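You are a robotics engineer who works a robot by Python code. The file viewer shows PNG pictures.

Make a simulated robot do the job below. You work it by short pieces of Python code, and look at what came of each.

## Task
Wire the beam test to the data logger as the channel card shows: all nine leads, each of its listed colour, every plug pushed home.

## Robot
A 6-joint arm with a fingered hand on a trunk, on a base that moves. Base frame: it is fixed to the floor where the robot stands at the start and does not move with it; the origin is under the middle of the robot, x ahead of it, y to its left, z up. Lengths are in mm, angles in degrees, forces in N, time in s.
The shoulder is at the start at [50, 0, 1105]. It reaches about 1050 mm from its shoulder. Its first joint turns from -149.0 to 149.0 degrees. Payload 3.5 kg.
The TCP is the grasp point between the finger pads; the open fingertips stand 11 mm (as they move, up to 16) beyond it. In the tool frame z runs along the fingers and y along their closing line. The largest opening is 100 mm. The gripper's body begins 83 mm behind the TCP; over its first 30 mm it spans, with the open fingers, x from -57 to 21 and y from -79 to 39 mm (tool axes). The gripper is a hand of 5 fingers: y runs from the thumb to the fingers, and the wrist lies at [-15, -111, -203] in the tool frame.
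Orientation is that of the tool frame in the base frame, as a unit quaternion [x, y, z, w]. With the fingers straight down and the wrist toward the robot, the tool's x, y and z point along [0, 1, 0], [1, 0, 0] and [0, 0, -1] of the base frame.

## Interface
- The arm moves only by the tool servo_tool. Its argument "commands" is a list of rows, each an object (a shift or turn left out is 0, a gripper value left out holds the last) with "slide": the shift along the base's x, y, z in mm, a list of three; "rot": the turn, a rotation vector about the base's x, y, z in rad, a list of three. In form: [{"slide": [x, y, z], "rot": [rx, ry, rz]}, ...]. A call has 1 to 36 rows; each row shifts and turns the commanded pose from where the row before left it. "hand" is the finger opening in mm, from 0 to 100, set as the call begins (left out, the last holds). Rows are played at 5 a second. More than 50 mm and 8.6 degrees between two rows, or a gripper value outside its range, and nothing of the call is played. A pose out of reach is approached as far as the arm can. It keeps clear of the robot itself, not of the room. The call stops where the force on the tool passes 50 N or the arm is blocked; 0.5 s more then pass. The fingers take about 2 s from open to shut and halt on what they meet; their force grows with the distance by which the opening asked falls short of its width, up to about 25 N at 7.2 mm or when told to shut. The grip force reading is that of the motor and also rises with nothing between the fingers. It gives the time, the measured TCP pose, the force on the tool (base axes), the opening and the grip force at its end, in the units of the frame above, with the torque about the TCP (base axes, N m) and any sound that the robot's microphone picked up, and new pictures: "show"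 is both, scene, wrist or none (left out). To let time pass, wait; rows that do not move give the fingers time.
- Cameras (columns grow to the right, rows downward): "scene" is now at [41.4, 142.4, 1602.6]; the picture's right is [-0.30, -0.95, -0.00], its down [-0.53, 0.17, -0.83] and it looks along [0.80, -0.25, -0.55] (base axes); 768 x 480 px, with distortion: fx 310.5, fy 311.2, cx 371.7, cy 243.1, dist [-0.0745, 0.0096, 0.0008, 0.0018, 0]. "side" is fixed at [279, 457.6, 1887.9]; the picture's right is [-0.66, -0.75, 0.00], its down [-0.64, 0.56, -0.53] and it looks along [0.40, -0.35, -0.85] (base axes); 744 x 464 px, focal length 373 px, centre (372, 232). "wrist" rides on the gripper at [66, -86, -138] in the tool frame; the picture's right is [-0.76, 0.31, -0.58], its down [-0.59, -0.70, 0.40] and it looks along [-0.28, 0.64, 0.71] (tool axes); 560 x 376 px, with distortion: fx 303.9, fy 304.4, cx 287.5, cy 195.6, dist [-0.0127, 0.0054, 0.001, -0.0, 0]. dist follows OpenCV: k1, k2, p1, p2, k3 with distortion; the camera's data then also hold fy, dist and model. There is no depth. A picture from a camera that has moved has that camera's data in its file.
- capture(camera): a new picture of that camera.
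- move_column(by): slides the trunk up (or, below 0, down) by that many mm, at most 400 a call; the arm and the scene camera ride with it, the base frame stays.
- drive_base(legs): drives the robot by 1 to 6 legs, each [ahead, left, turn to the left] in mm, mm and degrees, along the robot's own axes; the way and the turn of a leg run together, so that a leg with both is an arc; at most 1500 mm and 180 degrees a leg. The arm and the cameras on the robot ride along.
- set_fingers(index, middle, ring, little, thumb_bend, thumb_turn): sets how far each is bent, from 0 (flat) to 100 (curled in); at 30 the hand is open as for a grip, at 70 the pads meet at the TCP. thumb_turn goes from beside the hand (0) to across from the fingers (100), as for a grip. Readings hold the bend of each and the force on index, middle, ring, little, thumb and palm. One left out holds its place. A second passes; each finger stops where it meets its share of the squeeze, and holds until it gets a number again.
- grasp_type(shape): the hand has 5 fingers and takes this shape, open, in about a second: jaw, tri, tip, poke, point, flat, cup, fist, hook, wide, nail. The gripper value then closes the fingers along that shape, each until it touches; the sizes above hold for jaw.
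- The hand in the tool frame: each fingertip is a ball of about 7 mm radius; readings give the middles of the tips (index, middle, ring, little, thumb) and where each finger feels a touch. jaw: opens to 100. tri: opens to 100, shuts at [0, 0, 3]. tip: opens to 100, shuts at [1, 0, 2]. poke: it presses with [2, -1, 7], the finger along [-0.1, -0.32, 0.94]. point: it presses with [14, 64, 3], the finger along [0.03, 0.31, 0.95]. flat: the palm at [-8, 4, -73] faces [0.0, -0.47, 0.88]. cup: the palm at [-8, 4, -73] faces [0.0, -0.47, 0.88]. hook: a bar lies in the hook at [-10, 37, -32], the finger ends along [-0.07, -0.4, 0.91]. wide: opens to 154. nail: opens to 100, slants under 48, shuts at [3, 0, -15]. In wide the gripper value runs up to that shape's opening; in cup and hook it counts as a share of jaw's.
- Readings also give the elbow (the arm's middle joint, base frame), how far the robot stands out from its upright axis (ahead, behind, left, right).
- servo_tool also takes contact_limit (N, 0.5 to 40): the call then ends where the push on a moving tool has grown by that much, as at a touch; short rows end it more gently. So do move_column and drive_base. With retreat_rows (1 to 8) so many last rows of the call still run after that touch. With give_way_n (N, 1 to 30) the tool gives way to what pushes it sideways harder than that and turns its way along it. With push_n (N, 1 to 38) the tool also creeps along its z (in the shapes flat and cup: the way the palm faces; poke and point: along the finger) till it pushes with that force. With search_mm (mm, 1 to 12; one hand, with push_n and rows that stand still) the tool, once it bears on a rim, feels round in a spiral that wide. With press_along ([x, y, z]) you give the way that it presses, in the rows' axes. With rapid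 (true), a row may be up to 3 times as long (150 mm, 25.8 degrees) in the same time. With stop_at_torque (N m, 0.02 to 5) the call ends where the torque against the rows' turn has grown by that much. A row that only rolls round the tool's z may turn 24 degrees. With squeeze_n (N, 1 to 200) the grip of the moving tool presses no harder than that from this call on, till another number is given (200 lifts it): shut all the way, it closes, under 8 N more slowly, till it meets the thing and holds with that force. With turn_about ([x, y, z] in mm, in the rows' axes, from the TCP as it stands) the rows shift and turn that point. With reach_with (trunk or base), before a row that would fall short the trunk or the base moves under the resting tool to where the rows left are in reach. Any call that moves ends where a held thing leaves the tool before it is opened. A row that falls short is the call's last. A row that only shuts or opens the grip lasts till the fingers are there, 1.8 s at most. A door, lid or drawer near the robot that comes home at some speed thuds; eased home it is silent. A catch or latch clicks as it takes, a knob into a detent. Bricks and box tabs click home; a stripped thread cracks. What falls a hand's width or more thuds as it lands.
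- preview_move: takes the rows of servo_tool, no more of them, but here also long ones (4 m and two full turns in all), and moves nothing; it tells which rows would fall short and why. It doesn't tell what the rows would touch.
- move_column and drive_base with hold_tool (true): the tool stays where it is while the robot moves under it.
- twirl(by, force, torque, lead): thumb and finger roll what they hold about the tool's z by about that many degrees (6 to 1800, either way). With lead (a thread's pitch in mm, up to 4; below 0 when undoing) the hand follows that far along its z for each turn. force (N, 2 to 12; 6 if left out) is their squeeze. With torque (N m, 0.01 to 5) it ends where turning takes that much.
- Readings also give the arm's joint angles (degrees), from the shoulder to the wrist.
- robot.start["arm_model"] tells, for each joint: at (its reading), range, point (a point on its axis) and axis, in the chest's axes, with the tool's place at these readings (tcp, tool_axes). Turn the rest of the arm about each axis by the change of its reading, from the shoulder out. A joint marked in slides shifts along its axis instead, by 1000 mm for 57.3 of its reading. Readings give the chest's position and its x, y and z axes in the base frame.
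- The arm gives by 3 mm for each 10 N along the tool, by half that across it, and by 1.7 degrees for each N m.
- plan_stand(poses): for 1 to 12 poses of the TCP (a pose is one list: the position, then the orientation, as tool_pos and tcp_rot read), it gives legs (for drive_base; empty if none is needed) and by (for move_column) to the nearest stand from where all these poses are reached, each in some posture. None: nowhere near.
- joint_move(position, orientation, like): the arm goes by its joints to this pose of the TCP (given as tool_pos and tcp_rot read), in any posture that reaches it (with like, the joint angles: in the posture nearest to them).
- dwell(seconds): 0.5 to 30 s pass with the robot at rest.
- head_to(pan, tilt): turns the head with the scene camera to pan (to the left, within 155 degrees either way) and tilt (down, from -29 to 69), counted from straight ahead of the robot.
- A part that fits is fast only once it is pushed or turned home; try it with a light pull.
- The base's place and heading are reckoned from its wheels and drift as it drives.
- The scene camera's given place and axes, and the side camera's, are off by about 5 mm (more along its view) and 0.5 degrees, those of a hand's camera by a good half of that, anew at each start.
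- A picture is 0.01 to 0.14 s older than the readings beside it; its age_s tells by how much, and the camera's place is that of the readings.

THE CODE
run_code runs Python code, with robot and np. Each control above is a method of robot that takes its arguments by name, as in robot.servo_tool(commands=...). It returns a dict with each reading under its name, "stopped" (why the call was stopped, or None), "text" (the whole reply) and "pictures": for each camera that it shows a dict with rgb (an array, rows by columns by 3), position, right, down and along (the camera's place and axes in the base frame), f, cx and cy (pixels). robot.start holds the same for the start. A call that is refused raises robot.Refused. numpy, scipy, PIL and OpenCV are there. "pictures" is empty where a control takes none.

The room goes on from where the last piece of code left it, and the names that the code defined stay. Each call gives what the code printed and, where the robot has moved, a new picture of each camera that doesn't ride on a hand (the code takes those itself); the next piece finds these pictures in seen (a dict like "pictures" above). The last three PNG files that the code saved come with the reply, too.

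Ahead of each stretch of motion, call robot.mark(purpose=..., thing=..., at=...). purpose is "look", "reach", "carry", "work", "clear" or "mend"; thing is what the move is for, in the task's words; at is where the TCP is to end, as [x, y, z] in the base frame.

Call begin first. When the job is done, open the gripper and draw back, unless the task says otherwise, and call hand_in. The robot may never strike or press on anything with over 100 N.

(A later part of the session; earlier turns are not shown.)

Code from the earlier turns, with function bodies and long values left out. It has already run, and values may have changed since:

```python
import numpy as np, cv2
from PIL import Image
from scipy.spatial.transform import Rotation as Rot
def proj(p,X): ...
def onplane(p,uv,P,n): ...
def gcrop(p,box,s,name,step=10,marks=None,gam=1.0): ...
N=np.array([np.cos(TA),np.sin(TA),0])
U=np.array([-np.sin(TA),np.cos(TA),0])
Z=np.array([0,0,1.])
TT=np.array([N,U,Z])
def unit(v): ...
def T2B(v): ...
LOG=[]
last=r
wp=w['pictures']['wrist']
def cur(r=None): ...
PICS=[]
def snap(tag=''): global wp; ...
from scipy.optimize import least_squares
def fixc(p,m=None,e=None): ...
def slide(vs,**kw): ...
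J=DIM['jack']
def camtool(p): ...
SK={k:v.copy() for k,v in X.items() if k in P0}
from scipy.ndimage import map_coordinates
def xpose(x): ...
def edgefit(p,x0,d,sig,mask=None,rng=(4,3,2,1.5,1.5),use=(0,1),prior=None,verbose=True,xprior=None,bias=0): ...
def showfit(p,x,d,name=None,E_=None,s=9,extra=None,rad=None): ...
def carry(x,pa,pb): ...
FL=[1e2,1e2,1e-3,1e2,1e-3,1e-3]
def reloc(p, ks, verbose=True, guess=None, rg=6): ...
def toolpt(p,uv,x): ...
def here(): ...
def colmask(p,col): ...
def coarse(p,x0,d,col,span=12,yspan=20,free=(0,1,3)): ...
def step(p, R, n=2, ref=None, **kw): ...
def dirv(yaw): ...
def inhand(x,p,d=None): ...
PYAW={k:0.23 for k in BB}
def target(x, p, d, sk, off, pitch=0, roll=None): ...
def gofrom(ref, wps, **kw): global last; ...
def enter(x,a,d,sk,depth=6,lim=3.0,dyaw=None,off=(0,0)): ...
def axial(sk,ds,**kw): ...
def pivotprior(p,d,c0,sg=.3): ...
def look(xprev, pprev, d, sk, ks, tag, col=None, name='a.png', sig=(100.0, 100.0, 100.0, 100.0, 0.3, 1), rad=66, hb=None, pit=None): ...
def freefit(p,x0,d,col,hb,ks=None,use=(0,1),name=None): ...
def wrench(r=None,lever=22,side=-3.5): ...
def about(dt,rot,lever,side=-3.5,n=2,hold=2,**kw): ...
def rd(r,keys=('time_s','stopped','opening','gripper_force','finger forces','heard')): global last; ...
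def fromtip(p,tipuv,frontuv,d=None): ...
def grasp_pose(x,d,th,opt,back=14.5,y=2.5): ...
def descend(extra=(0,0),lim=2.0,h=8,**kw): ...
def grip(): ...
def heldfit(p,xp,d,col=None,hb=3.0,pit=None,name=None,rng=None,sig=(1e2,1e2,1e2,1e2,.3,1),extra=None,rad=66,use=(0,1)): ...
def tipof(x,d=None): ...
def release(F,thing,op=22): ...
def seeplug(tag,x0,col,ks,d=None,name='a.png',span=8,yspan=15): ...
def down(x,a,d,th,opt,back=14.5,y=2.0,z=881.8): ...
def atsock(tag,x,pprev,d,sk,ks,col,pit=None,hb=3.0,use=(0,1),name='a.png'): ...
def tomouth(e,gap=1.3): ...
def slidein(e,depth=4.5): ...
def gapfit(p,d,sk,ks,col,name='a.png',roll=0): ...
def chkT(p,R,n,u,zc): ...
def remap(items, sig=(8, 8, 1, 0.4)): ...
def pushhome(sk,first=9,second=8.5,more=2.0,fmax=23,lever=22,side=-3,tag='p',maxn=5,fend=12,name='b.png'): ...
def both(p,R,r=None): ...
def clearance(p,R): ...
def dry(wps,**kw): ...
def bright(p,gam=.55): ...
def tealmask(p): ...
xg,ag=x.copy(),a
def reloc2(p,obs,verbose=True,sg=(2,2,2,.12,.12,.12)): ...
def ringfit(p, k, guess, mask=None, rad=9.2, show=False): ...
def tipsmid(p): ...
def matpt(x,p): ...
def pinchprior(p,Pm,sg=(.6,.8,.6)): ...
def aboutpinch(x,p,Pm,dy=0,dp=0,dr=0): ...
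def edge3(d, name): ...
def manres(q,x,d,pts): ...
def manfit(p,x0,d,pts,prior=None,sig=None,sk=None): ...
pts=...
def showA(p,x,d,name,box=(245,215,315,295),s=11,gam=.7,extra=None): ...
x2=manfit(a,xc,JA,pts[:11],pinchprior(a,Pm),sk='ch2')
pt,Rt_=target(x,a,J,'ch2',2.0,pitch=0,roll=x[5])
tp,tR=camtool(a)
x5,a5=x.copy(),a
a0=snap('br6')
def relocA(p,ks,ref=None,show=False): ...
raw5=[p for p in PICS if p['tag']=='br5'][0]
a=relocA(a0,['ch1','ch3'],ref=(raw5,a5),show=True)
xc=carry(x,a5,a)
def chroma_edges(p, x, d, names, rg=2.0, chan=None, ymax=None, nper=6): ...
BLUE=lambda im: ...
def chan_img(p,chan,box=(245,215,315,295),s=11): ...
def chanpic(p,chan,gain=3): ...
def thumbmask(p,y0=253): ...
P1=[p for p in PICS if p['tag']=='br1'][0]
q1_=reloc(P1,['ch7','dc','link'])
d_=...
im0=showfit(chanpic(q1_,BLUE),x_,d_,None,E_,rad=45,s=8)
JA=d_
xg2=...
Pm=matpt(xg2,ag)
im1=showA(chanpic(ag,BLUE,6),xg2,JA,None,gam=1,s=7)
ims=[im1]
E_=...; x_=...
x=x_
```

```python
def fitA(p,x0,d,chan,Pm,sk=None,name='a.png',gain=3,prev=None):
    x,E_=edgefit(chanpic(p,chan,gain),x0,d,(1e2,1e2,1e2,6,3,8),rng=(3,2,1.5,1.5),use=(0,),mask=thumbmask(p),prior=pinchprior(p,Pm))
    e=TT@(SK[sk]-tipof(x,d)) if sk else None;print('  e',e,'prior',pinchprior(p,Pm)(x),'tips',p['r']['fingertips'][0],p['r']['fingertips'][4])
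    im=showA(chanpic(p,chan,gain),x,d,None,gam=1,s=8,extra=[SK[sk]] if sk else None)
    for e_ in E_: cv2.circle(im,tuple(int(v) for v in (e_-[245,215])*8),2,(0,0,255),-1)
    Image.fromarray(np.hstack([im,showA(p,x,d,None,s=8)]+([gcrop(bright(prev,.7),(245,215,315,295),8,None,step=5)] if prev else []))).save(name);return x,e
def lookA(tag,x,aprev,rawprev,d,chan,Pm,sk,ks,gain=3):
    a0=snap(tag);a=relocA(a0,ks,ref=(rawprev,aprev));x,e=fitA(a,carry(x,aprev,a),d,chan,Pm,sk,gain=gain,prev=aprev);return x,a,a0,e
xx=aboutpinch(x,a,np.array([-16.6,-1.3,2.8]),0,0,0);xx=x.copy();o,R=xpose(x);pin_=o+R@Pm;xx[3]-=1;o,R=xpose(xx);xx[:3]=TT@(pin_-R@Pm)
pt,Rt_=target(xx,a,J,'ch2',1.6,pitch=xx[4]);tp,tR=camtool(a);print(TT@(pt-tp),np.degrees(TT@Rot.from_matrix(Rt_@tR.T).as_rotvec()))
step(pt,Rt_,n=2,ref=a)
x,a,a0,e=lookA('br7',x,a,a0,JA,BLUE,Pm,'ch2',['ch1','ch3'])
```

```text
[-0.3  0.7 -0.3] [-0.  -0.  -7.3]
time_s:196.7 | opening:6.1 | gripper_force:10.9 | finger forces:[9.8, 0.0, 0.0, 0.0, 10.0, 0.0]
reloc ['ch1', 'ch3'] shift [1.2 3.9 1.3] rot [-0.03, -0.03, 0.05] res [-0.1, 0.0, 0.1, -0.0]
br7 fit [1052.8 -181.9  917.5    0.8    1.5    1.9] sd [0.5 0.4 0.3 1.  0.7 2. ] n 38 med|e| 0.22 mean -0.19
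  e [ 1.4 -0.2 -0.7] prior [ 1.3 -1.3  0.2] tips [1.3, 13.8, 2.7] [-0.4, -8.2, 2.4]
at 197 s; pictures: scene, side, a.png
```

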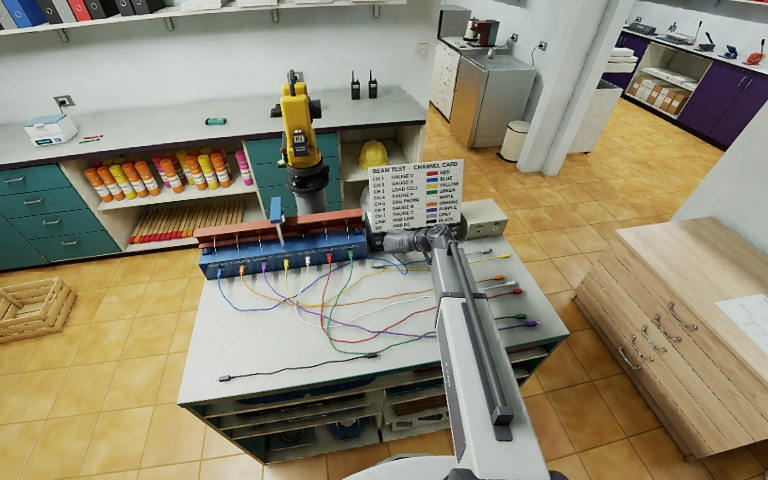

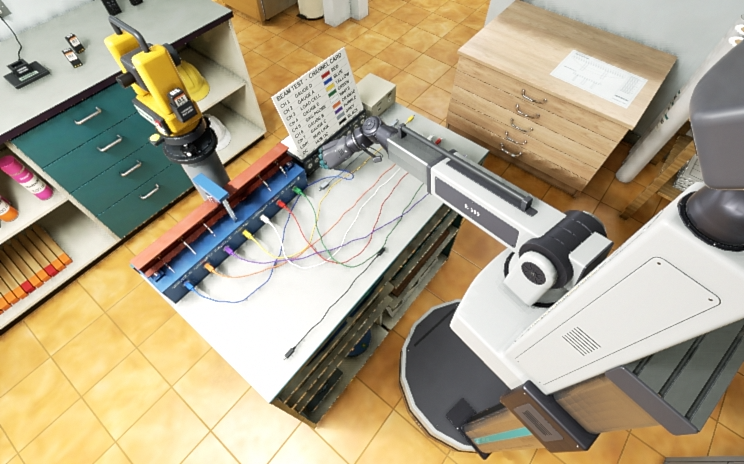

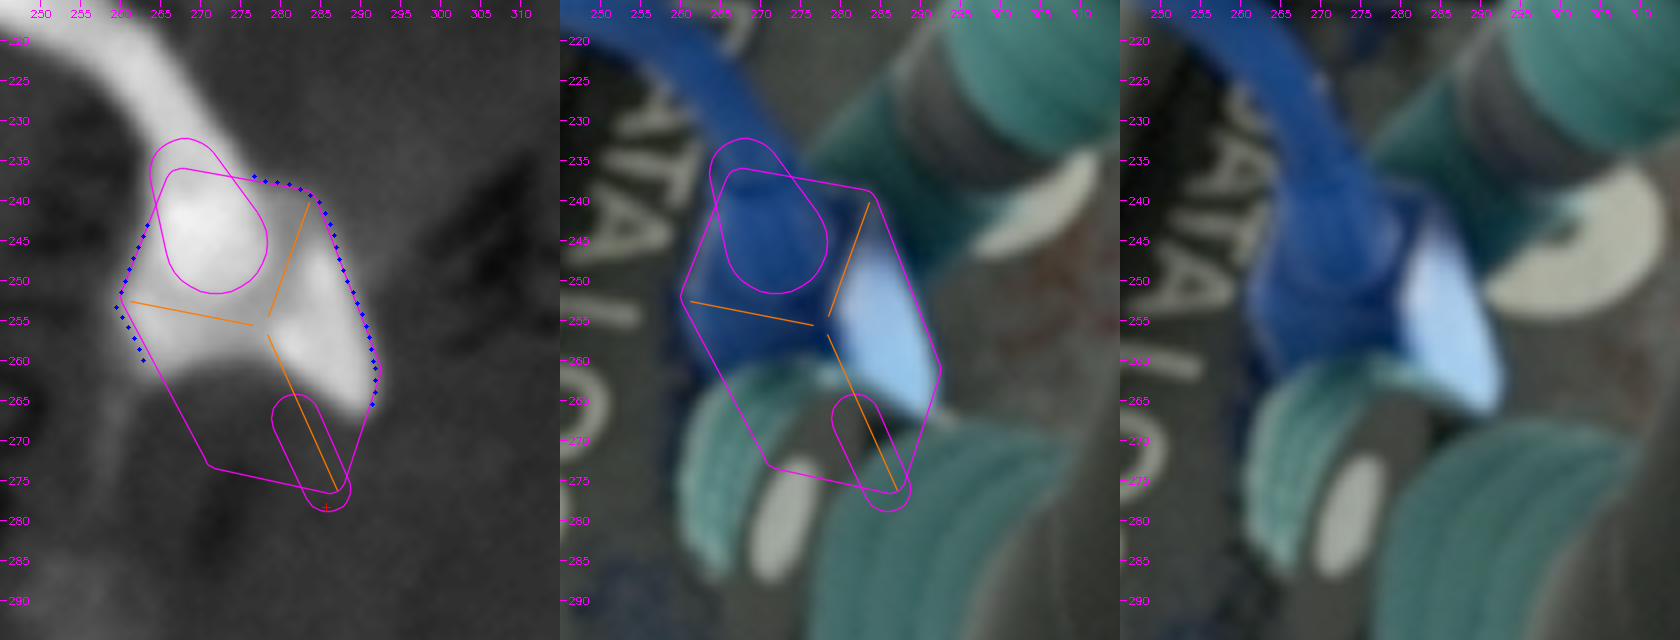

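```python
robot.mark(purpose='work',thing='blue lead, right plug',at=list(cur()[0]+T2B([17,0,0])))
r=slide([[.6,0,-.5],[1.8,0,0],[1.8,0,0],[1.8,0,0]],contact_limit=2.0)
x,a,a0,e=lookA('br8',x,a,a0,JA,BLUE,Pm,'ch2',['ch1','ch3'])
```

```text
time_s:198.1 | stopped:stopped in row 4: the force on the tool chan | opening:4.0 | gripper_force:11.3 | finger forces:[11.7, 0.0, 0.0, 0.1, 11.7, 0.0]
   table [1037.  -189.7  919.6] F [-2.3 -0.2 -0.2] M [-0.003, 0.041, 0.02]
reloc ['ch1', 'ch3'] shift [ 6.1  5.2 -1.1] rot [0.39, 0.06, -0.12] res [0.6, 0.3, -0.5, -0.3]
br8 fit [1061.7 -182.9  915.4    2.4    1.3    1.5] sd [0.5 0.4 0.3 1.  0.7 1.9] n 38 med|e| 0.26 mean -0.07
  e [-7.5  0.3  1.5] prior [ 0.6 -0.2 -0.4] tips [1.0, 11.0, 3.2] [0.5, -9.8, 3.4]
at 198 s; pictures: scene, side, a.png
```

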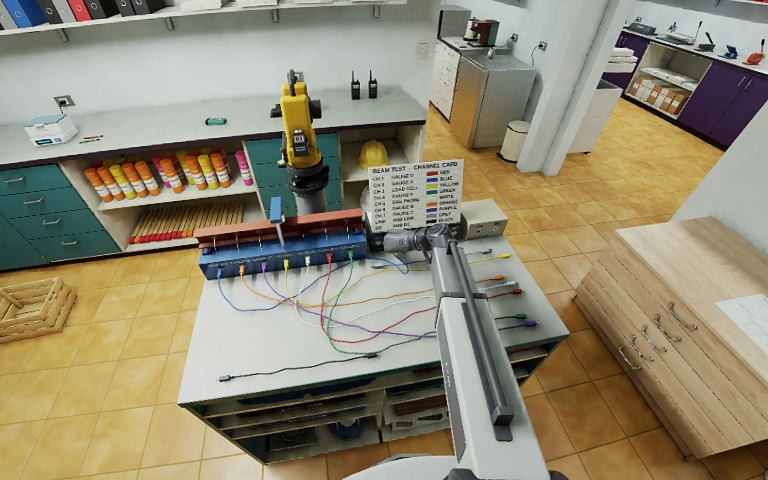

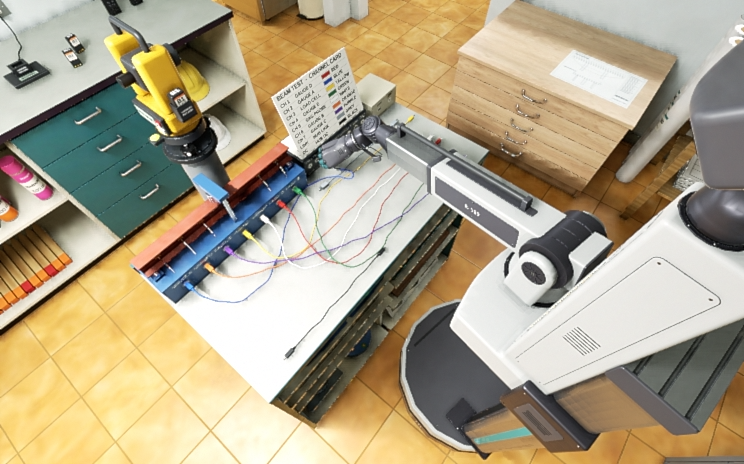

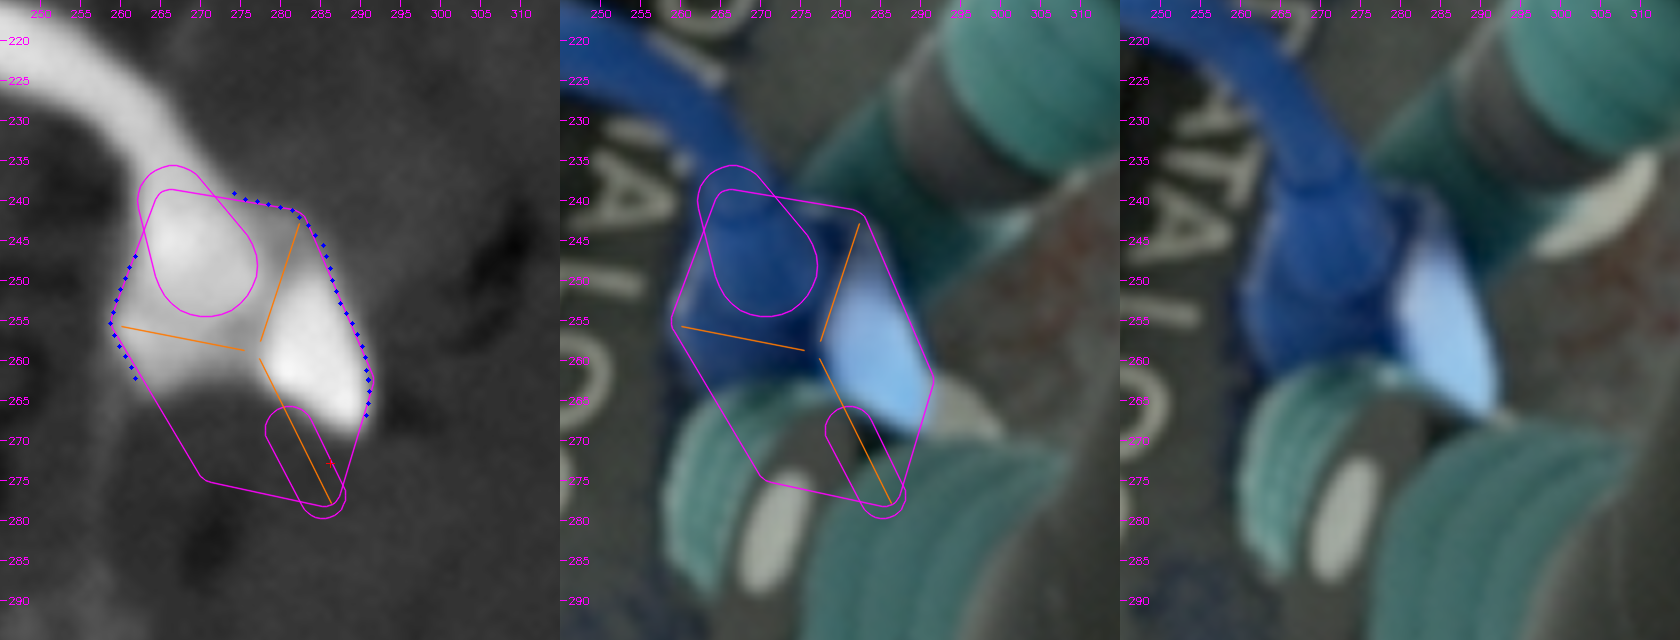

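```python
R7=[p for p in PICS if p['tag']=='br7'][0];R8=[p for p in PICS if p['tag']=='br8'][0];R6=[p for p in PICS if p['tag']=='br6'][0]
print(TT@camtool(R6)[0],TT@camtool(R7)[0],TT@camtool(R8)[0])
a6=relocA(R6,['ch1','ch3'],ref=(raw5,a5))
def panelreg(p,ref,sk,e0,mask,verbose=True):
    # camera correction of picture p so that the flat panel round socket sk matches the (corrected) picture ref
    q=fixc(ref);ys,xs=np.nonzero(mask);X=np.array([onplane(q,(u,v),SK[sk],dirv(PYAW[sk])) for u,v in zip(xs[::3],ys[::3])])
    g0=cv2.GaussianBlur(ref['rgb'].astype(np.float32).min(2),(0,0),1)[ys[::3],xs[::3]];G=cv2.GaussianBlur(p['rgb'].astype(np.float32).min(2),(0,0),1)
    def f(v):
        uv=proj(fixc(p,None,v[:6]),X);g=map_coordinates(G,[uv[:,1],uv[:,0]],order=1,mode='nearest')
        return np.r_[(g*v[6]+v[7]-g0)/12,(v[:6]-e0)/np.array([1.5,1.5,1.5,.1,.1,.1])]
    s=least_squares(f,np.r_[e0,1,0],loss='soft_l1',diff_step=None,x_scale=[1,1,1,.1,.1,.1,.1,5]);e=s.x[:6]
    if verbose: print('panelreg shift',TT@e[:3],'rot',np.round(e[3:],2).tolist(),'rms',round(float(np.sqrt(np.mean(s.fun[:-6]**2))*12),1))
    return fixc(p,np.zeros(6),e)
def panelmask(ref,sk,urange,zrange=(-40,14)):
    q=fixc(ref);m=np.zeros((376,560),np.uint8);c_=SK[sk]
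    P=proj(q,[c_+U*urange[0]+Z*zrange[0],c_+U*urange[1]+Z*zrange[0],c_+U*urange[1]+Z*zrange[1],c_+U*urange[0]+Z*zrange[1]]);cv2.fillConvexPoly(m,np.round(P).astype(np.int32),1)
    bad=cv2.dilate(tealmask(ref)|(BLUE(ref['rgb'].astype(np.float32))>25).astype(np.uint8),np.ones((25,25),np.uint8));m[bad>0]=0;m[362:]=0;return m
mk=panelmask(a6,'ch2',(-45,45));print(mk.sum())
e0=np.r_[T2B([1.3,3.8,1.1]),0,0,0]
a7=panelreg(R7,a6,'ch2',e0,mk);a8=panelreg(R8,a6,'ch2',e0,mk)
x7,_=fitA(a7,carry(x,a,a7),JA,BLUE,Pm,'ch2',name='b.png');x,e=fitA(a8,carry(x,a,a8),JA,BLUE,Pm,'ch2');a=a8
print(TT@camtool(a7)[0],TT@camtool(a8)[0])
im=gcrop(bright(a8,.7),(200,200,350,376),5,None,marks=proj(fixc(a8),np.array([SK[k]+9.2*(np.cos(t)*U+np.sin(t)*Z) for k in('ch1','ch2','ch3') for t in np.radians(np.arange(0,360,30))])));Image.fromarray(im).save('b.png')
```

```text
[1033.2 -189.7  920.8] [1033.8 -189.3  921.2] [1037.4 -190.5  921.2]
reloc ['ch1', 'ch3'] shift [1.3 3.8 1.1] rot [0.02, -0.01, 0.02] res [-0.0, 0.1, 0.0, -0.1]
4346
panelreg shift [1.3 4.1 1.1] rot [0.03, -0.05, -0.0] rms 4.4
panelreg shift [1.2 3.8 0.9] rot [-0.01, 0.14, 0.06] rms 4.7
br7 fit [1053.  -181.8  917.4    1.     1.5    1.6] sd [0.5 0.4 0.3 1.  0.7 1.9] n 38 med|e| 0.22 mean -0.17
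  e [ 1.2 -0.4 -0.6] prior [ 1.3 -1.3  0.2] tips [1.3, 13.8, 2.7] [-0.4, -8.2, 2.4]
br8 fit [1056.4 -184.   916.5    2.6    1.2    1.1] sd [0.5 0.4 0.3 1.  0.7 1.9] n 38 med|e| 0.25 mean -0.07
  e [-2.3  1.4  0.4] prior [ 0.6 -0.2 -0.4] tips [1.0, 11.0, 3.2] [0.5, -9.8, 3.4]
[1035.2 -185.2  922.4] [1038.4 -186.5  921.8]
at 198 s; pictures: a.png, b.png
```

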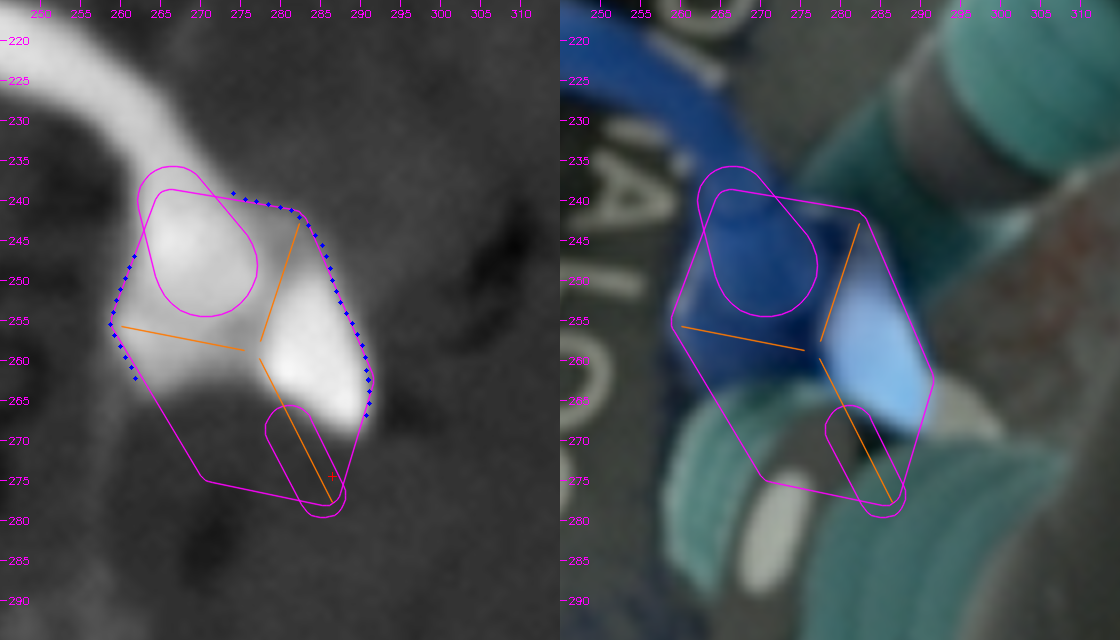

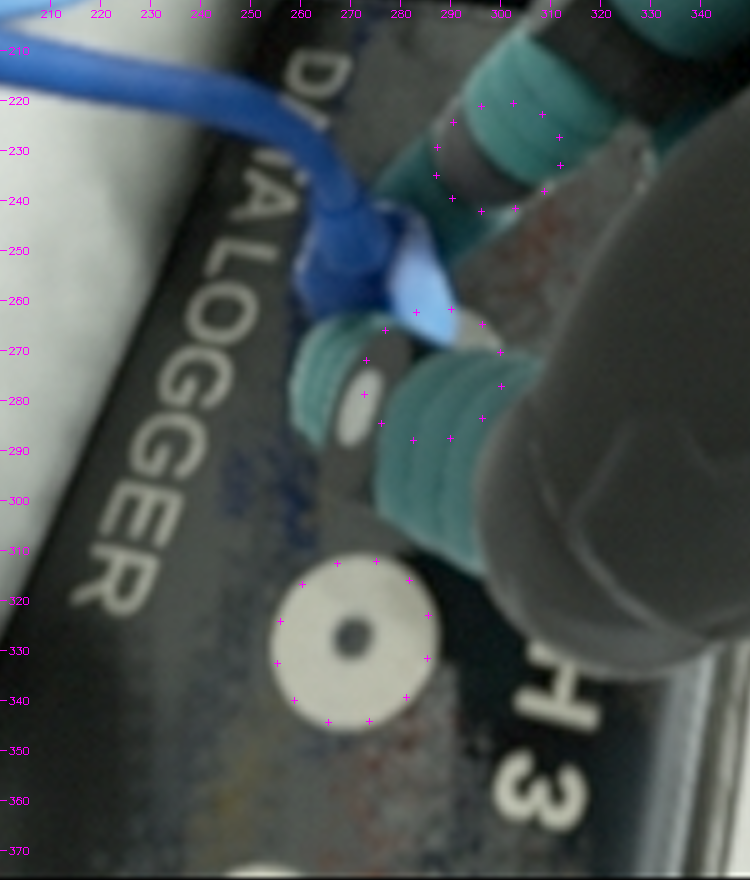

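```python
r=slide([[1.5,.3,0],[1.5,.3,0],[0,0,0]],contact_limit=3.5)
a0=snap('br9');a9=panelreg(a0,a6,'ch2',e0,mk);x,e=fitA(a9,carry(x,a,a9),JA,BLUE,Pm,'ch2',prev=a);a=a9;print(TT@camtool(a)[0],last['touch'])
```

```text
time_s:199.4 | stopped:stopped in row 3: the force on the tool chan | opening:3.3 | gripper_force:19.8 | finger forces:[19.6, 0.1, 0.0, 0.0, 20.2, 0.0]
   table [1037.6 -189.9  920.2] F [-2.3 -0.8 -0.2] M [0.0, 0.0, 0.01]
panelreg shift [1.3 3.4 1.1] rot [-0.01, -0.01, -0.06] rms 4.6
br9 fit [1055.8 -183.4  916.7    2.7   -0.2    2.9] sd [0.5 0.4 0.2 0.9 0.6 2. ] n 38 med|e| 0.21 mean -0.07
  e [-1.7  0.8  0.5] prior [ 0.2 -0.8 -0.4] tips [2.2, 11.1, 2.5] [0.5, -9.8, 3.4]
[1038.4 -185.6  922.4] [[1.1, 6.6, 2.9], None, None, None, [0.2, -5.1, 2.3]]
at 199 s; pictures: scene, side, a.png
```

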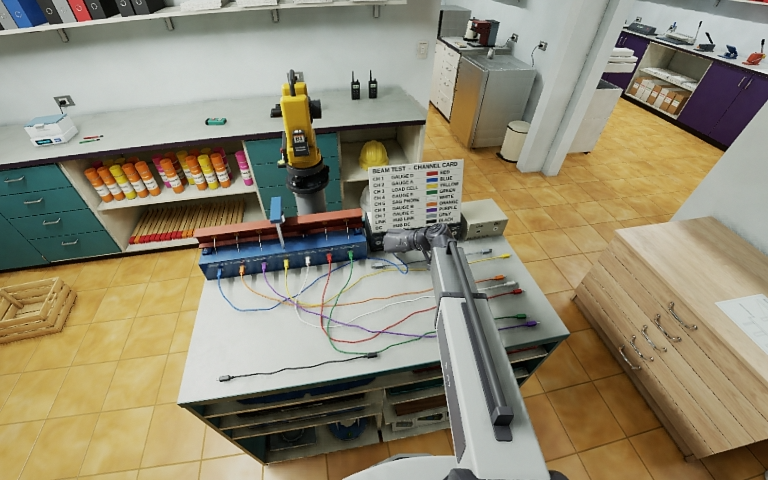

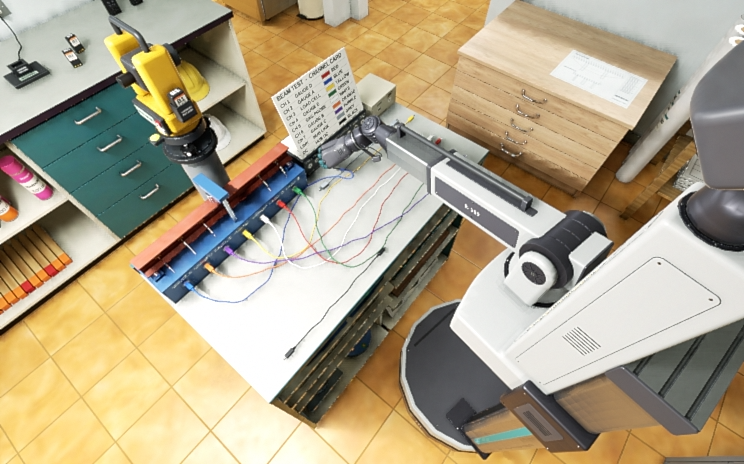

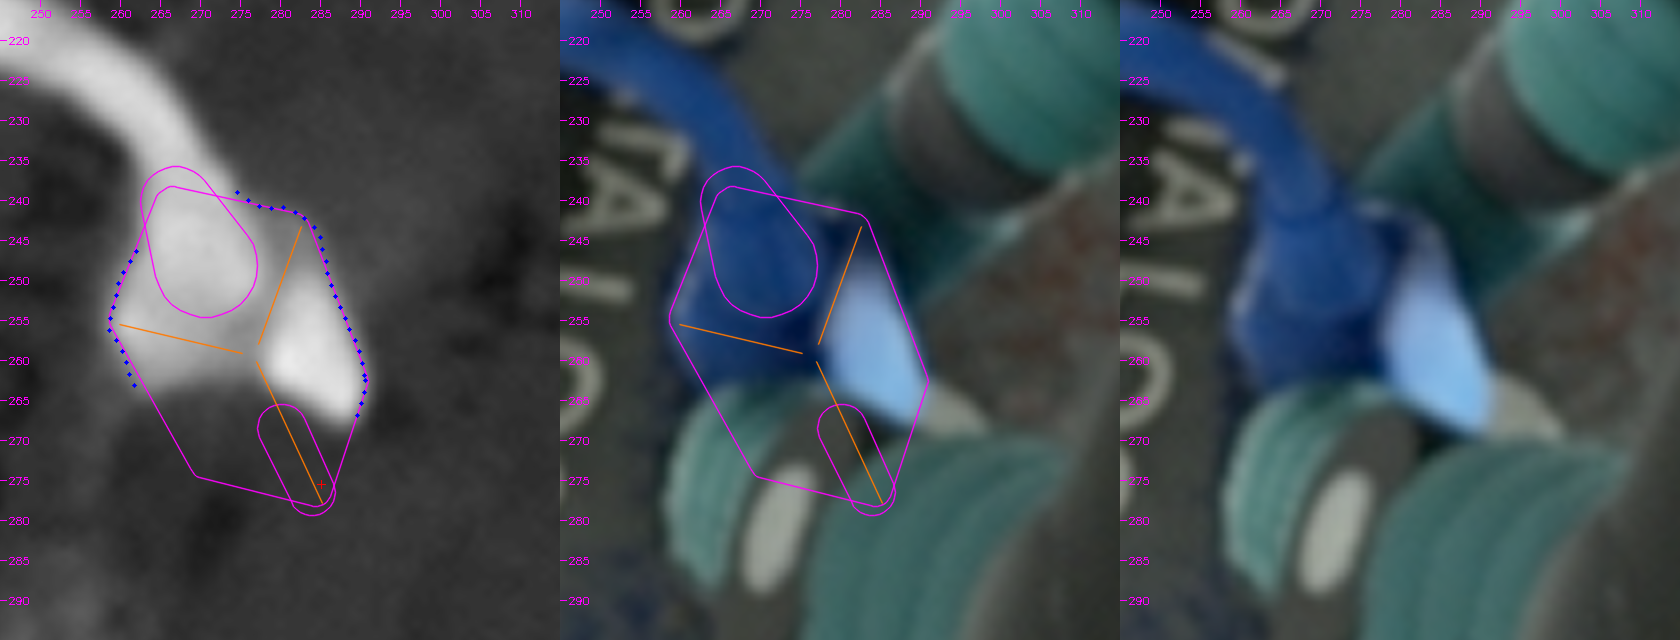

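```python
print(last['text'][:600])
for i,r in enumerate(LOG):
    if 'tool_pos' not in r: continue
    p=TT@np.array(r['tool_pos']);F=TT@np.array(r['force'])
    if abs(p[2]-920)<8 and p[0]>1000 and r['gripper_force']>5: print(i,r['time_s'],p,'F',F,r['gripper_force'],r.get('heard'),(r.get('stopped') or '')[:18],[p_['tag'] for p_ in PICS if p_['r'] is r])
```

```text
time_s: 199.4
tool_pos: [1054.8, 2.4, 920.2]
tcp_rot: [-0.04, 0.926, 0.032, 0.375]
force: [-2.1, -1.2, -0.2]
moment: [0.0, 0.0, 0.01]
opening: 3.3
gripper_force: 19.8
shape: tip
bend: [67.0, 100.0, 100.0, 100.0, 70.0, 100.0]
finger forces: [19.6, 0.1, 0.0, 0.0, 20.2, 0.0]
fingertips: [[2.2, 11.1, 2.5], [-8.4, -15.7, -48.4], [-23.1, -19.9, -56.0], [-32.3, -16.7, -62.9], [0.5, -9.8, 3.4]]
touch: [[1.1, 6.6, 2.9], -, -, -, [0.2, -5.1, 2.3]]
joint angles: [2.9, 78.0, 0.0, 9.2, 57.1, -56.0, -138.1]
elbow: [839.2, -120.8, 1094.0]
joints allow a turn about the tool's z of: [70.0, -80.0]
trunk travel 
10 22.3 [1005.6  171.4  920.6] F [0.8 0.5 0.3] 11.2 None  ['y6']
11 24.7 [1013.9  172.   919.2] F [-2.3 -1.1 -0.1] 16.0 None stopped in row 8:  ['y7']
12 27.3 [1022.8  171.4  921.1] F [-2.1  1.2 -1. ] 24.3 None stopped in row 10: ['y8']
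13 29.8 [1029.3  171.6  922.6] F [-15.7   1.4   3.1] 25.3 snap  ['y9']
14 30.8 [1026.1  171.2  920.6] F [5.6 1.4 1. ] 24.7 None  ['y10']
26 53.0 [1010.9  388.3  920.8] F [-1.9  0.1  0. ] 16.6 None stopped in row 8:  ['bl8']
27 53.9 [1008.8  389.4  921.6] F [-0.2 -0.8  0. ] 10.9 None  ['bl9']
28 58.0 [1012.8  388.7  918.9] F [-1.6 -1.   0.1] 17.4 None stopped in row 8:  ['bl10']
29 59.6 [1004.2  389.3  919.6] F [0.4 0.3 0.7] 10.9 None  ['bl11', 'bl12']
30 60.9 [1008.6  389.6  920. ] F [-0.2 -0.3  0.5] 11.0 None  ['bl13']
31 61.5 [1010.9  388.1  920.1] F [0.8 0.6 0.5] 11.4 None  ['bl14']
32 62.6 [1015.2  387.9  918.6] F [-2.   0.1  0.2] 11.0 None  ['bl15']
33 64.9 [1022.8  386.9  921. ] F [-5.9  0.9  3. ] 24.9 None stopped in row 9:  ['bl16']
34 65.8 [1023.1  388.7  920.6] F [-2.6  2.3  0.8] 25.3 None  ['bl17']
35 68.5 [1029.1  388.3  922.6] F [-5.8  0.2  0.5] 25.2 None stopped in row 11: ['bl18']
39 74.0 [1015.1  387.1  918.3] F [-0.6  0.9 -0.4] 25.1 None  []
40 75.6 [1015.2  387.2  918.6] F [ 1.3  0.9 -0.2] 25.0 None  ['bl20']
41 76.4 [1016.3  388.7  920.5] F [-4.7 -1.4 -0.3] 24.9 None  ['bl21']
42 77.3 [1018.3  389.2  918.7] F [-11.3  -1.8   0.2] 25.3 None  ['bl21']
43 78.4 [1019.8  390.4  921. ] F [-16.   -0.8  -0.7] 25.4 None  ['bl22']
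44 79.3 [1024.8  388.7  921.1] F [-12.9  -0.6  -1.2] 24.5 snap  ['bl22']
45 80.2 [1022.1  389.5  920.6] F [-0.4  2.4 -1.9] 25.1 None  []
55 98.5 [1003.4  101.5  920.4] F [-0.  -0.7 -0.1] 11.0 None  ['w6']
56 99.4 [1009.4  103.3  919.5] F [ 1.   0.9 -0.2] 10.7 None  ['w7']
57 101.1 [1012.6  102.1  920.9] F [-2.  -1.5  0.2] 15.1 None stopped in row 5:  ['w8']
58 102.4 [1020.9  101.6  920.5] F [-9.3 -1.9  1.4] 25.1 None  ['p']
59 103.6 [1027.   102.1  920.6] F [-10.9  -2.4   0.5] 24.4 snap  ['p']
64 115.1 [1001.9  316.9  918.9] F [ 0.2 -0.  -0.5] 11.4 None  ['o4']
65 116.2 [1008.6  316.1  921.3] F [ 0.  -0.4 -1.6] 11.6 None  ['o5']
66 120.9 [1013.   315.4  920. ] F [-1.  -0.7  0.4] 11.5 None  ['o6']
67 122.3 [1020.4  315.7  920.7] F [-4.1  0.5  0.8] 24.4 None  ['p']
68 123.4 [1025.4  315.9  920.2] F [-8.5  1.   1.7] 25.3 snap  ['p']
69 124.2 [1027.3  315.8  921.4] F [-12.5  -0.9   1. ] 24.8 None  ['o7']
76 139.6 [1005.    29.1  920.2] F [ 0.2  0.5 -0.4] 11.7 None  ['r3']
77 140.7 [1010.8   32.4  919.1] F [-0.2 -0.4  0.6] 10.9 None  ['r4']
78 141.3 [1012.6   30.2  919.5] F [ 0.   0.6 -0.5] 11.1 None  ['r5']
79 142.6 [1017.1   29.8  918.4] F [-1.3 -0.8  0. ] 10.8 None  ['r6']
80 143.7 [1023.5   27.4  920.1] F [-8.1 -0.9  1.2] 25.5 None  ['p']
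81 144.8 [1031.    27.3  921.1] F [-13.7  -2.6   1.4] 25.1 snap  ['p']
86 155.8 [1002.1  244.9  920.9] F [-0.6 -0.6  0.6] 11.0 None  ['p3']
87 156.7 [1010.6  244.6  919.3] F [-0.5 -0.5  0.2] 11.1 None  ['p4']
88 157.8 [1013.3  242.1  918.3] F [-1.3  0.2 -0.2] 10.9 None  ['p5']
89 159.3 [1022.2  245.1  919.8] F [-7.  -0.2  0.9] 24.5 None  ['p']
90 160.3 [1027.   243.3  920.4] F [-14.1  -0.4   0.6] 25.1 snap  ['p']
95 172.1 [1004.8  -42.5  920.7] F [-0.1 -0.1  0. ] 11.4 None  ['g3']
96 172.9 [1004.6  -42.4  921. ] F [-0.7 -0.3 -0.7] 11.7 None  ['g4']
97 173.5 [1010.2  -38.6  918. ] F [ 0.3 -0.5 -0.4] 11.4 None  ['g5']
98 174.3 [1009.3  -40.2  920.2] F [0.4 0.9 0.1] 11.3 None  ['g6']
99 175.4 [1014.7  -40.5  919.3] F [-0.6  1.5 -0.2] 11.3 None  ['g7']
100 176.6 [1021.3  -42.   919.3] F [-7.8 -0.9  1.5] 24.3 None  ['p']
101 177.6 [1029.4  -41.9  921.1] F [-13.2  -1.7   1.4] 25.2 snap  ['p']
107 193.5 [1025.7 -184.9  921.1] F [-0.6  0.1 -0.5] 11.0 None  ['br4']
108 194.8 [1025.6 -185.2  920.9] F [-0.4  0.1 -0.1] 11.3 None  ['br5']
109 195.8 [1033.9 -190.8  920.9] F [0.4 0.2 0.4] 11.1 None  ['br6']
110 196.7 [1032.7 -189.9  921.2] F [ 0.7 -1.   0.5] 10.9 None  ['br7']
111 198.1 [1037.  -189.7  919.6] F [-2.3 -0.2 -0.2] 11.3 None stopped in row 4:  ['br8']
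112 199.4 [1037.6 -189.9  920.2] F [-2.3 -0.8 -0.2] 19.8 None stopped in row 3:  ['br9']
at 199 s; pictures: none, as the robot has not moved
```

```python
def touchfit(p,x0,d,chan,sk,depth=0.2,gain=3):
    pr=pinchprior(p,Pm,(2,2,2))
    x,E_=edgefit(chanpic(p,chan,gain),x0,d,(1e2,1e2,1e2,6,3,8),rng=(2,1.5,1.5),use=(0,),mask=thumbmask(p),prior=lambda x:np.r_[pr(x),((TT@(tipof(x,d)-SK[sk]))[0]-depth)/.2])
    print('  e',TT@(SK[sk]-tipof(x,d)),'Pm',matpt(x,p));return x
x8=touchfit(a8,x,JA,BLUE,'ch2');x9=touchfit(a9,x,JA,BLUE,'ch2');inhand(x9,a9)
Pm2=(matpt(x8,a8)+matpt(x9,a9))/2
for p_ in(a6,a7): fitA(p_,carry(x9,a9,p_),JA,BLUE,Pm2,'ch2',name='b.png')
```

```text
br8 fit [1054.3 -185.2  917.1    2.5    0.6    1.2] sd [0.2 0.4 0.2 0.9 0.6 1.9] n 38 med|e| 0.2 mean -0.04
  e [-0.2  2.6 -0.1] Pm [-14.1  -0.1   2. ]
br9 fit [1054.3 -184.1  917.1    2.9   -0.8    3.4] sd [0.2 0.4 0.2 0.9 0.6 2. ] n 36 med|e| 0.2 mean -0.05
  e [-0.2  1.5  0.3] Pm [-14.8   0.    2.1]
   centre in tool [1.7 0.9 5.6] tcp [1038.4 -185.6  922.4]
br6 fit [1050.3 -181.3  917.6    7.9    0.6    2.1] sd [0.5 0.5 0.3 1.  0.7 1.9] n 38 med|e| 0.18 mean -0.14
  e [ 4.  -2.7 -0.6] prior [ 0.7 -0.8 -0.1] tips [1.3, 13.8, 2.7] [-0.8, -7.7, 3.1]
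br7 fit [1050.9 -182.9  918.     1.1    0.8    1.7] sd [0.5 0.4 0.3 1.  0.6 1.9] n 37 med|e| 0.21 mean -0.17
  e [ 3.2  0.7 -1. ] prior [ 1.  -1.   0.2] tips [1.3, 13.8, 2.7] [-0.4, -8.2, 2.4]
at 199 s; pictures: b.png
```

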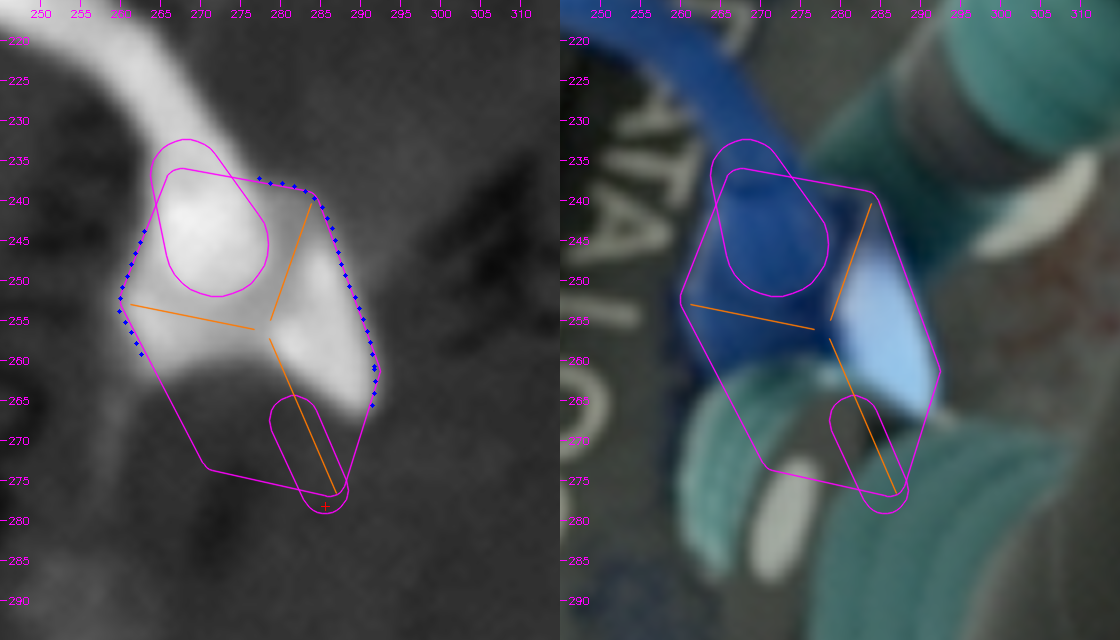

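```python
Pm=Pm2;x=x9
robot.mark(purpose='mend',thing='blue lead, right plug',at=list(cur()[0]+T2B([-1.8,1.8,0])))
slide([[-1.8,.4,0],[0,1.4,0]])
def lookP(tag,x,aprev,d,chan,Pm,sk,ref,mk,gain=3):
    a0=snap(tag);a=panelreg(a0,ref,sk,e0,mk);x,e=fitA(a,carry(x,aprev,a),d,chan,Pm,sk,gain=gain,prev=aprev);print('  tcp',TT@camtool(a)[0]);return x,a,e
x,a,e=lookP('br10',x,a,JA,BLUE,Pm,'ch2',a6,mk)
```

```text
time_s:200.3 | opening:4.1 | gripper_force:11.1 | finger forces:[11.4, 0.1, 0.0, 0.0, 11.5, 0.1]
   table [1037.1 -188.4  920.4] F [-0.4 -0.3  0.8] M [-0.01, 0.002, 0.03]
panelreg shift [1.1 3.5 0.9] rot [-0.03, 0.17, 0.14] rms 4.8
br10 fit [1055.  -182.1  918.     4.4    1.    -1.8] sd [0.5 0.4 0.2 0.9 0.6 1.9] n 37 med|e| 0.13 mean -0.08
  e [-0.8 -0.9 -1.1] prior [ 0.6  0.2 -0.4] tips [1.4, 11.1, 3.6] [-1.2, -9.6, 2.7]
  tcp [1038.8 -184.   922.2]
at 200 s; pictures: scene, side, a.png
```

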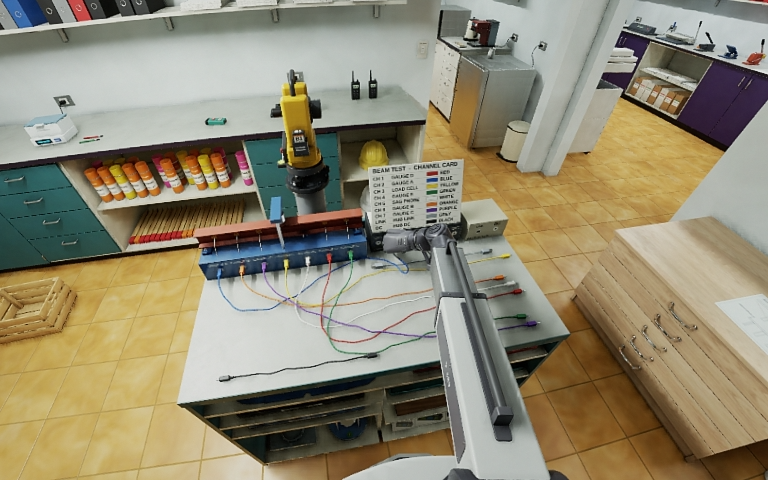

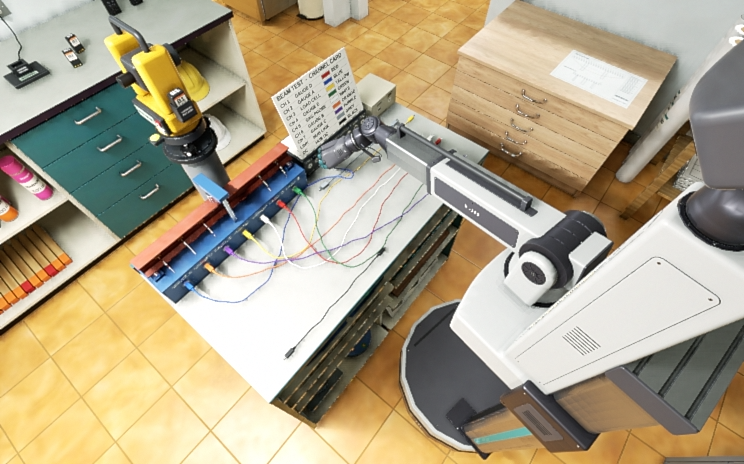

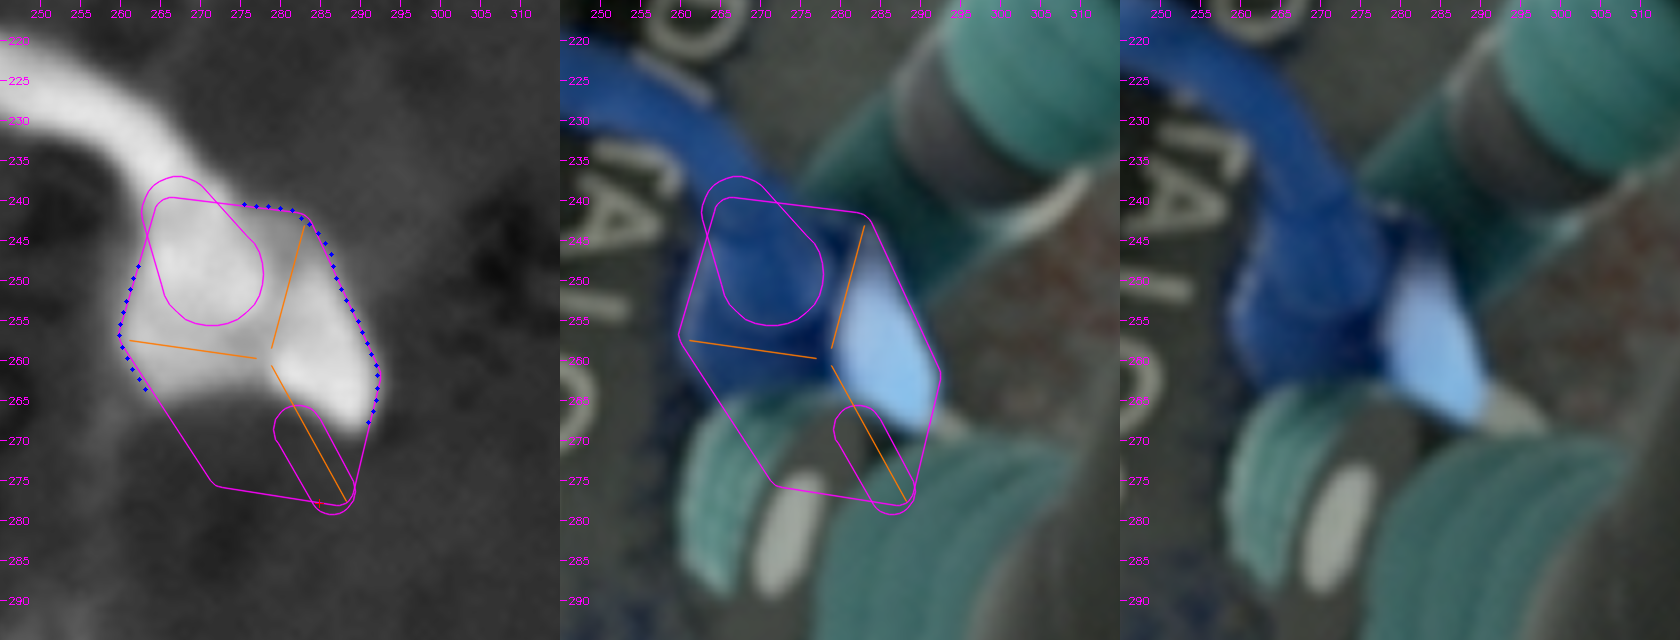

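```python
robot.mark(purpose='work',thing='blue lead, right plug',at=list(cur()[0]+T2B([15,0,0])))
r=slide([[0,-.4,-1.0],[1.6,0,0],[1.7,0,0],[1.7,0,0]],contact_limit=2.5)
x,a,e=lookP('br11',x,a,JA,BLUE,Pm,'ch2',a6,mk)
```

```text
time_s:201.4 | opening:3.5 | gripper_force:10.9 | finger forces:[12.3, 0.1, 0.0, 0.1, 12.1, 0.0]
   table [1040.6 -187.6  920.5] F [-0.3 -0.8  0.6] M [-0.015, -0.028, 0.03]
panelreg shift [1.2 3.8 1. ] rot [-0.0, 0.11, 0.09] rms 5.2
br11 fit [1058.4 -181.9  917.1    4.9    2.2   -1.7] sd [0.5 0.4 0.2 0.8 0.6 1.9] n 38 med|e| 0.2 mean -0.07
  e [-4.2 -1.3 -0.5] prior [ 1.1 -0.  -0.1] tips [1.4, 10.8, 2.6] [-1.2, -9.6, 2.7]
  tcp [1042.6 -183.6  920.9]
at 201 s; pictures: scene, side, a.png
```

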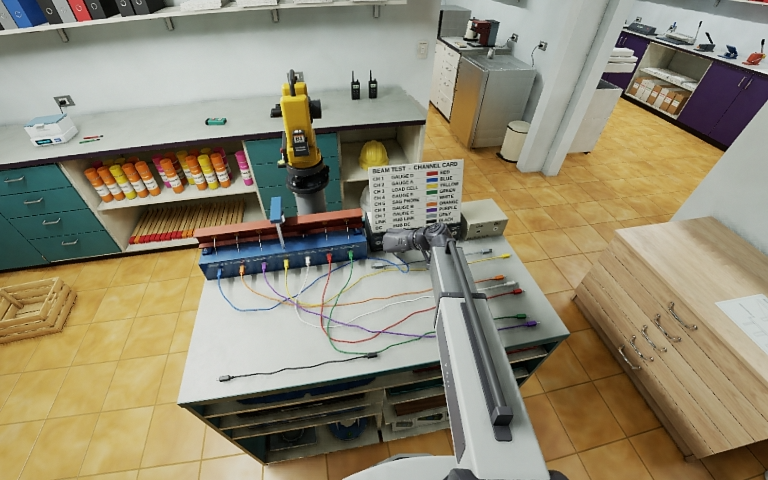

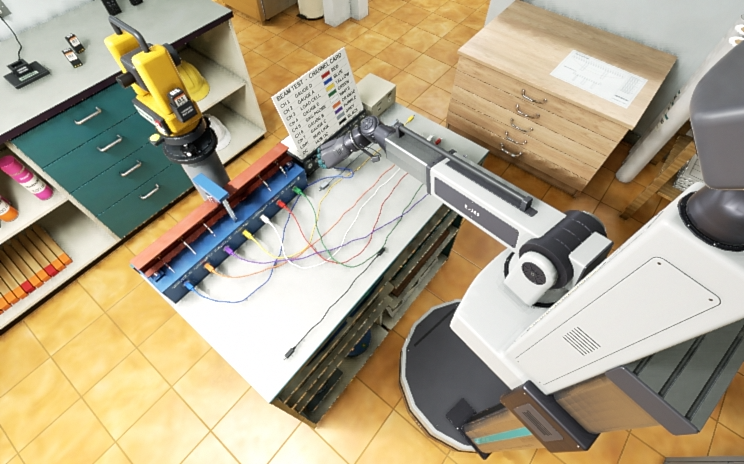

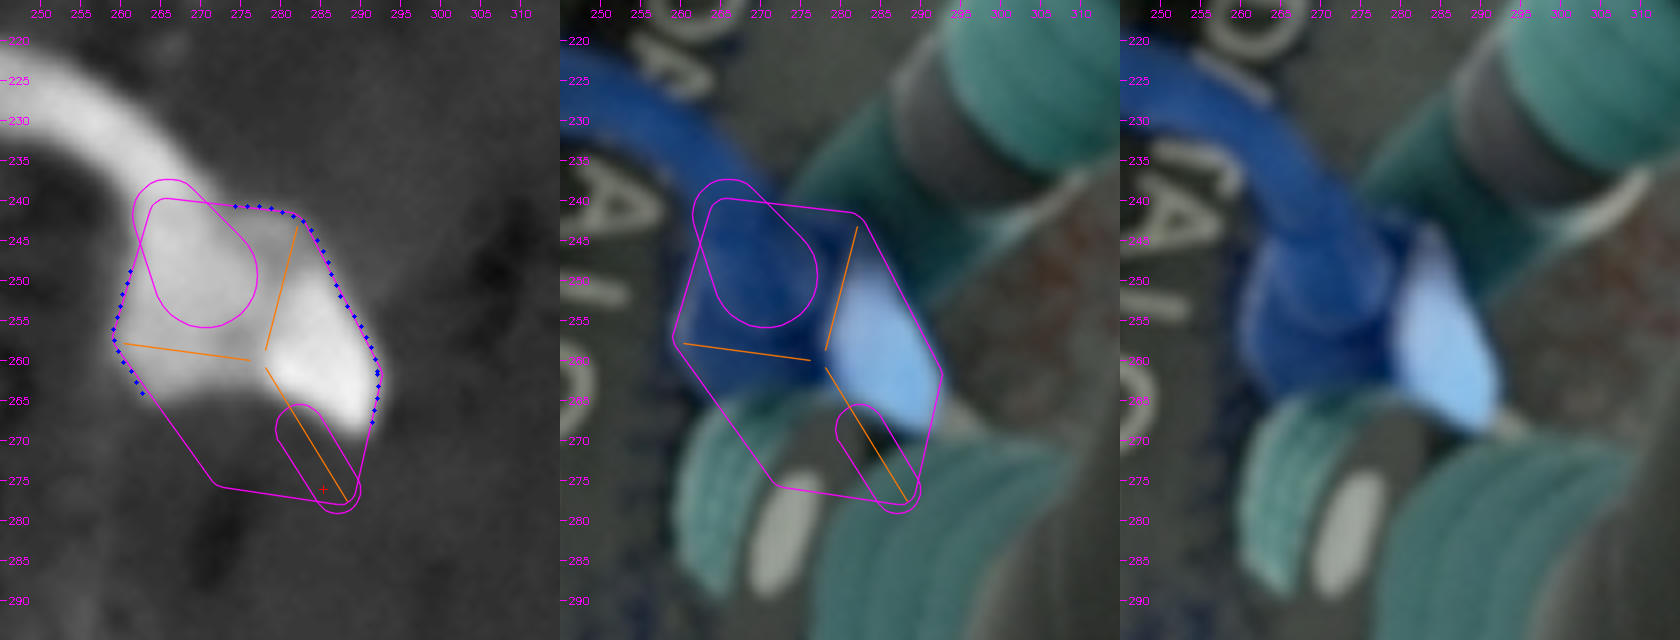

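```python
ok,F=pushhome('ch2',first=8.5,second=8.0,side=1,maxn=3);print(ok,F,last['touch'],last['finger forces'])
a=panelreg(wp,a6,'ch2',e0,mk);x,e=fitA(a,np.r_[TT@SK['ch2'],PYAW['ch2'],0,0],JA,BLUE,Pm,'ch2');print(TT@camtool(a)[0],TT@SK['ch2'])
```

```text
time_s:202.7 | opening:3.5 | gripper_force:25.4 | finger forces:[24.9, 0.0, 0.1, 0.1, 24.6, 0.0]
   F [-8.4  0.6  0.6] couple at mouth [-24. -21. -20.]
   tips [1.9, 10.1, 2.9] [0.2, -9.5, 3.3]
time_s:203.8 | opening:3.5 | gripper_force:24.9 | finger forces:[26.2, 0.0, 0.0, 0.0, 24.7, 0.0] | heard:snap
   F [-14.4   1.4   0.6] couple at mouth [ 18. -16. -10.]
   tips [1.9, 10.1, 2.9] [0.9, -8.8, 3.3]
True [-14.4   1.4   0.6] [[1.2, 7.8, 2.7], None, None, None, [0.8, -3.6, 3.2]] [26.2, 0.0, 0.0, 0.0, 24.7, 0.0]
panelreg shift [1.  3.1 0.8] rot [-0.02, 0.51, 0.2] rms 8.1
p fit [1071.2 -180.7  917.     1.2    2.3   -2.1] sd [0.5 0.5 0.3 1.1 0.8 1.9] n 36 med|e| 0.17 mean -0.03
  e [-17.1  -1.5  -0.4] prior [ 1.2  1.2 -0.3] tips [1.9, 10.1, 2.9] [0.9, -8.8, 3.3]
[1056.1 -182.6  922. ] [1068.6 -181.9  917.2]
at 204 s; pictures: scene, side, b.png, a.png
```

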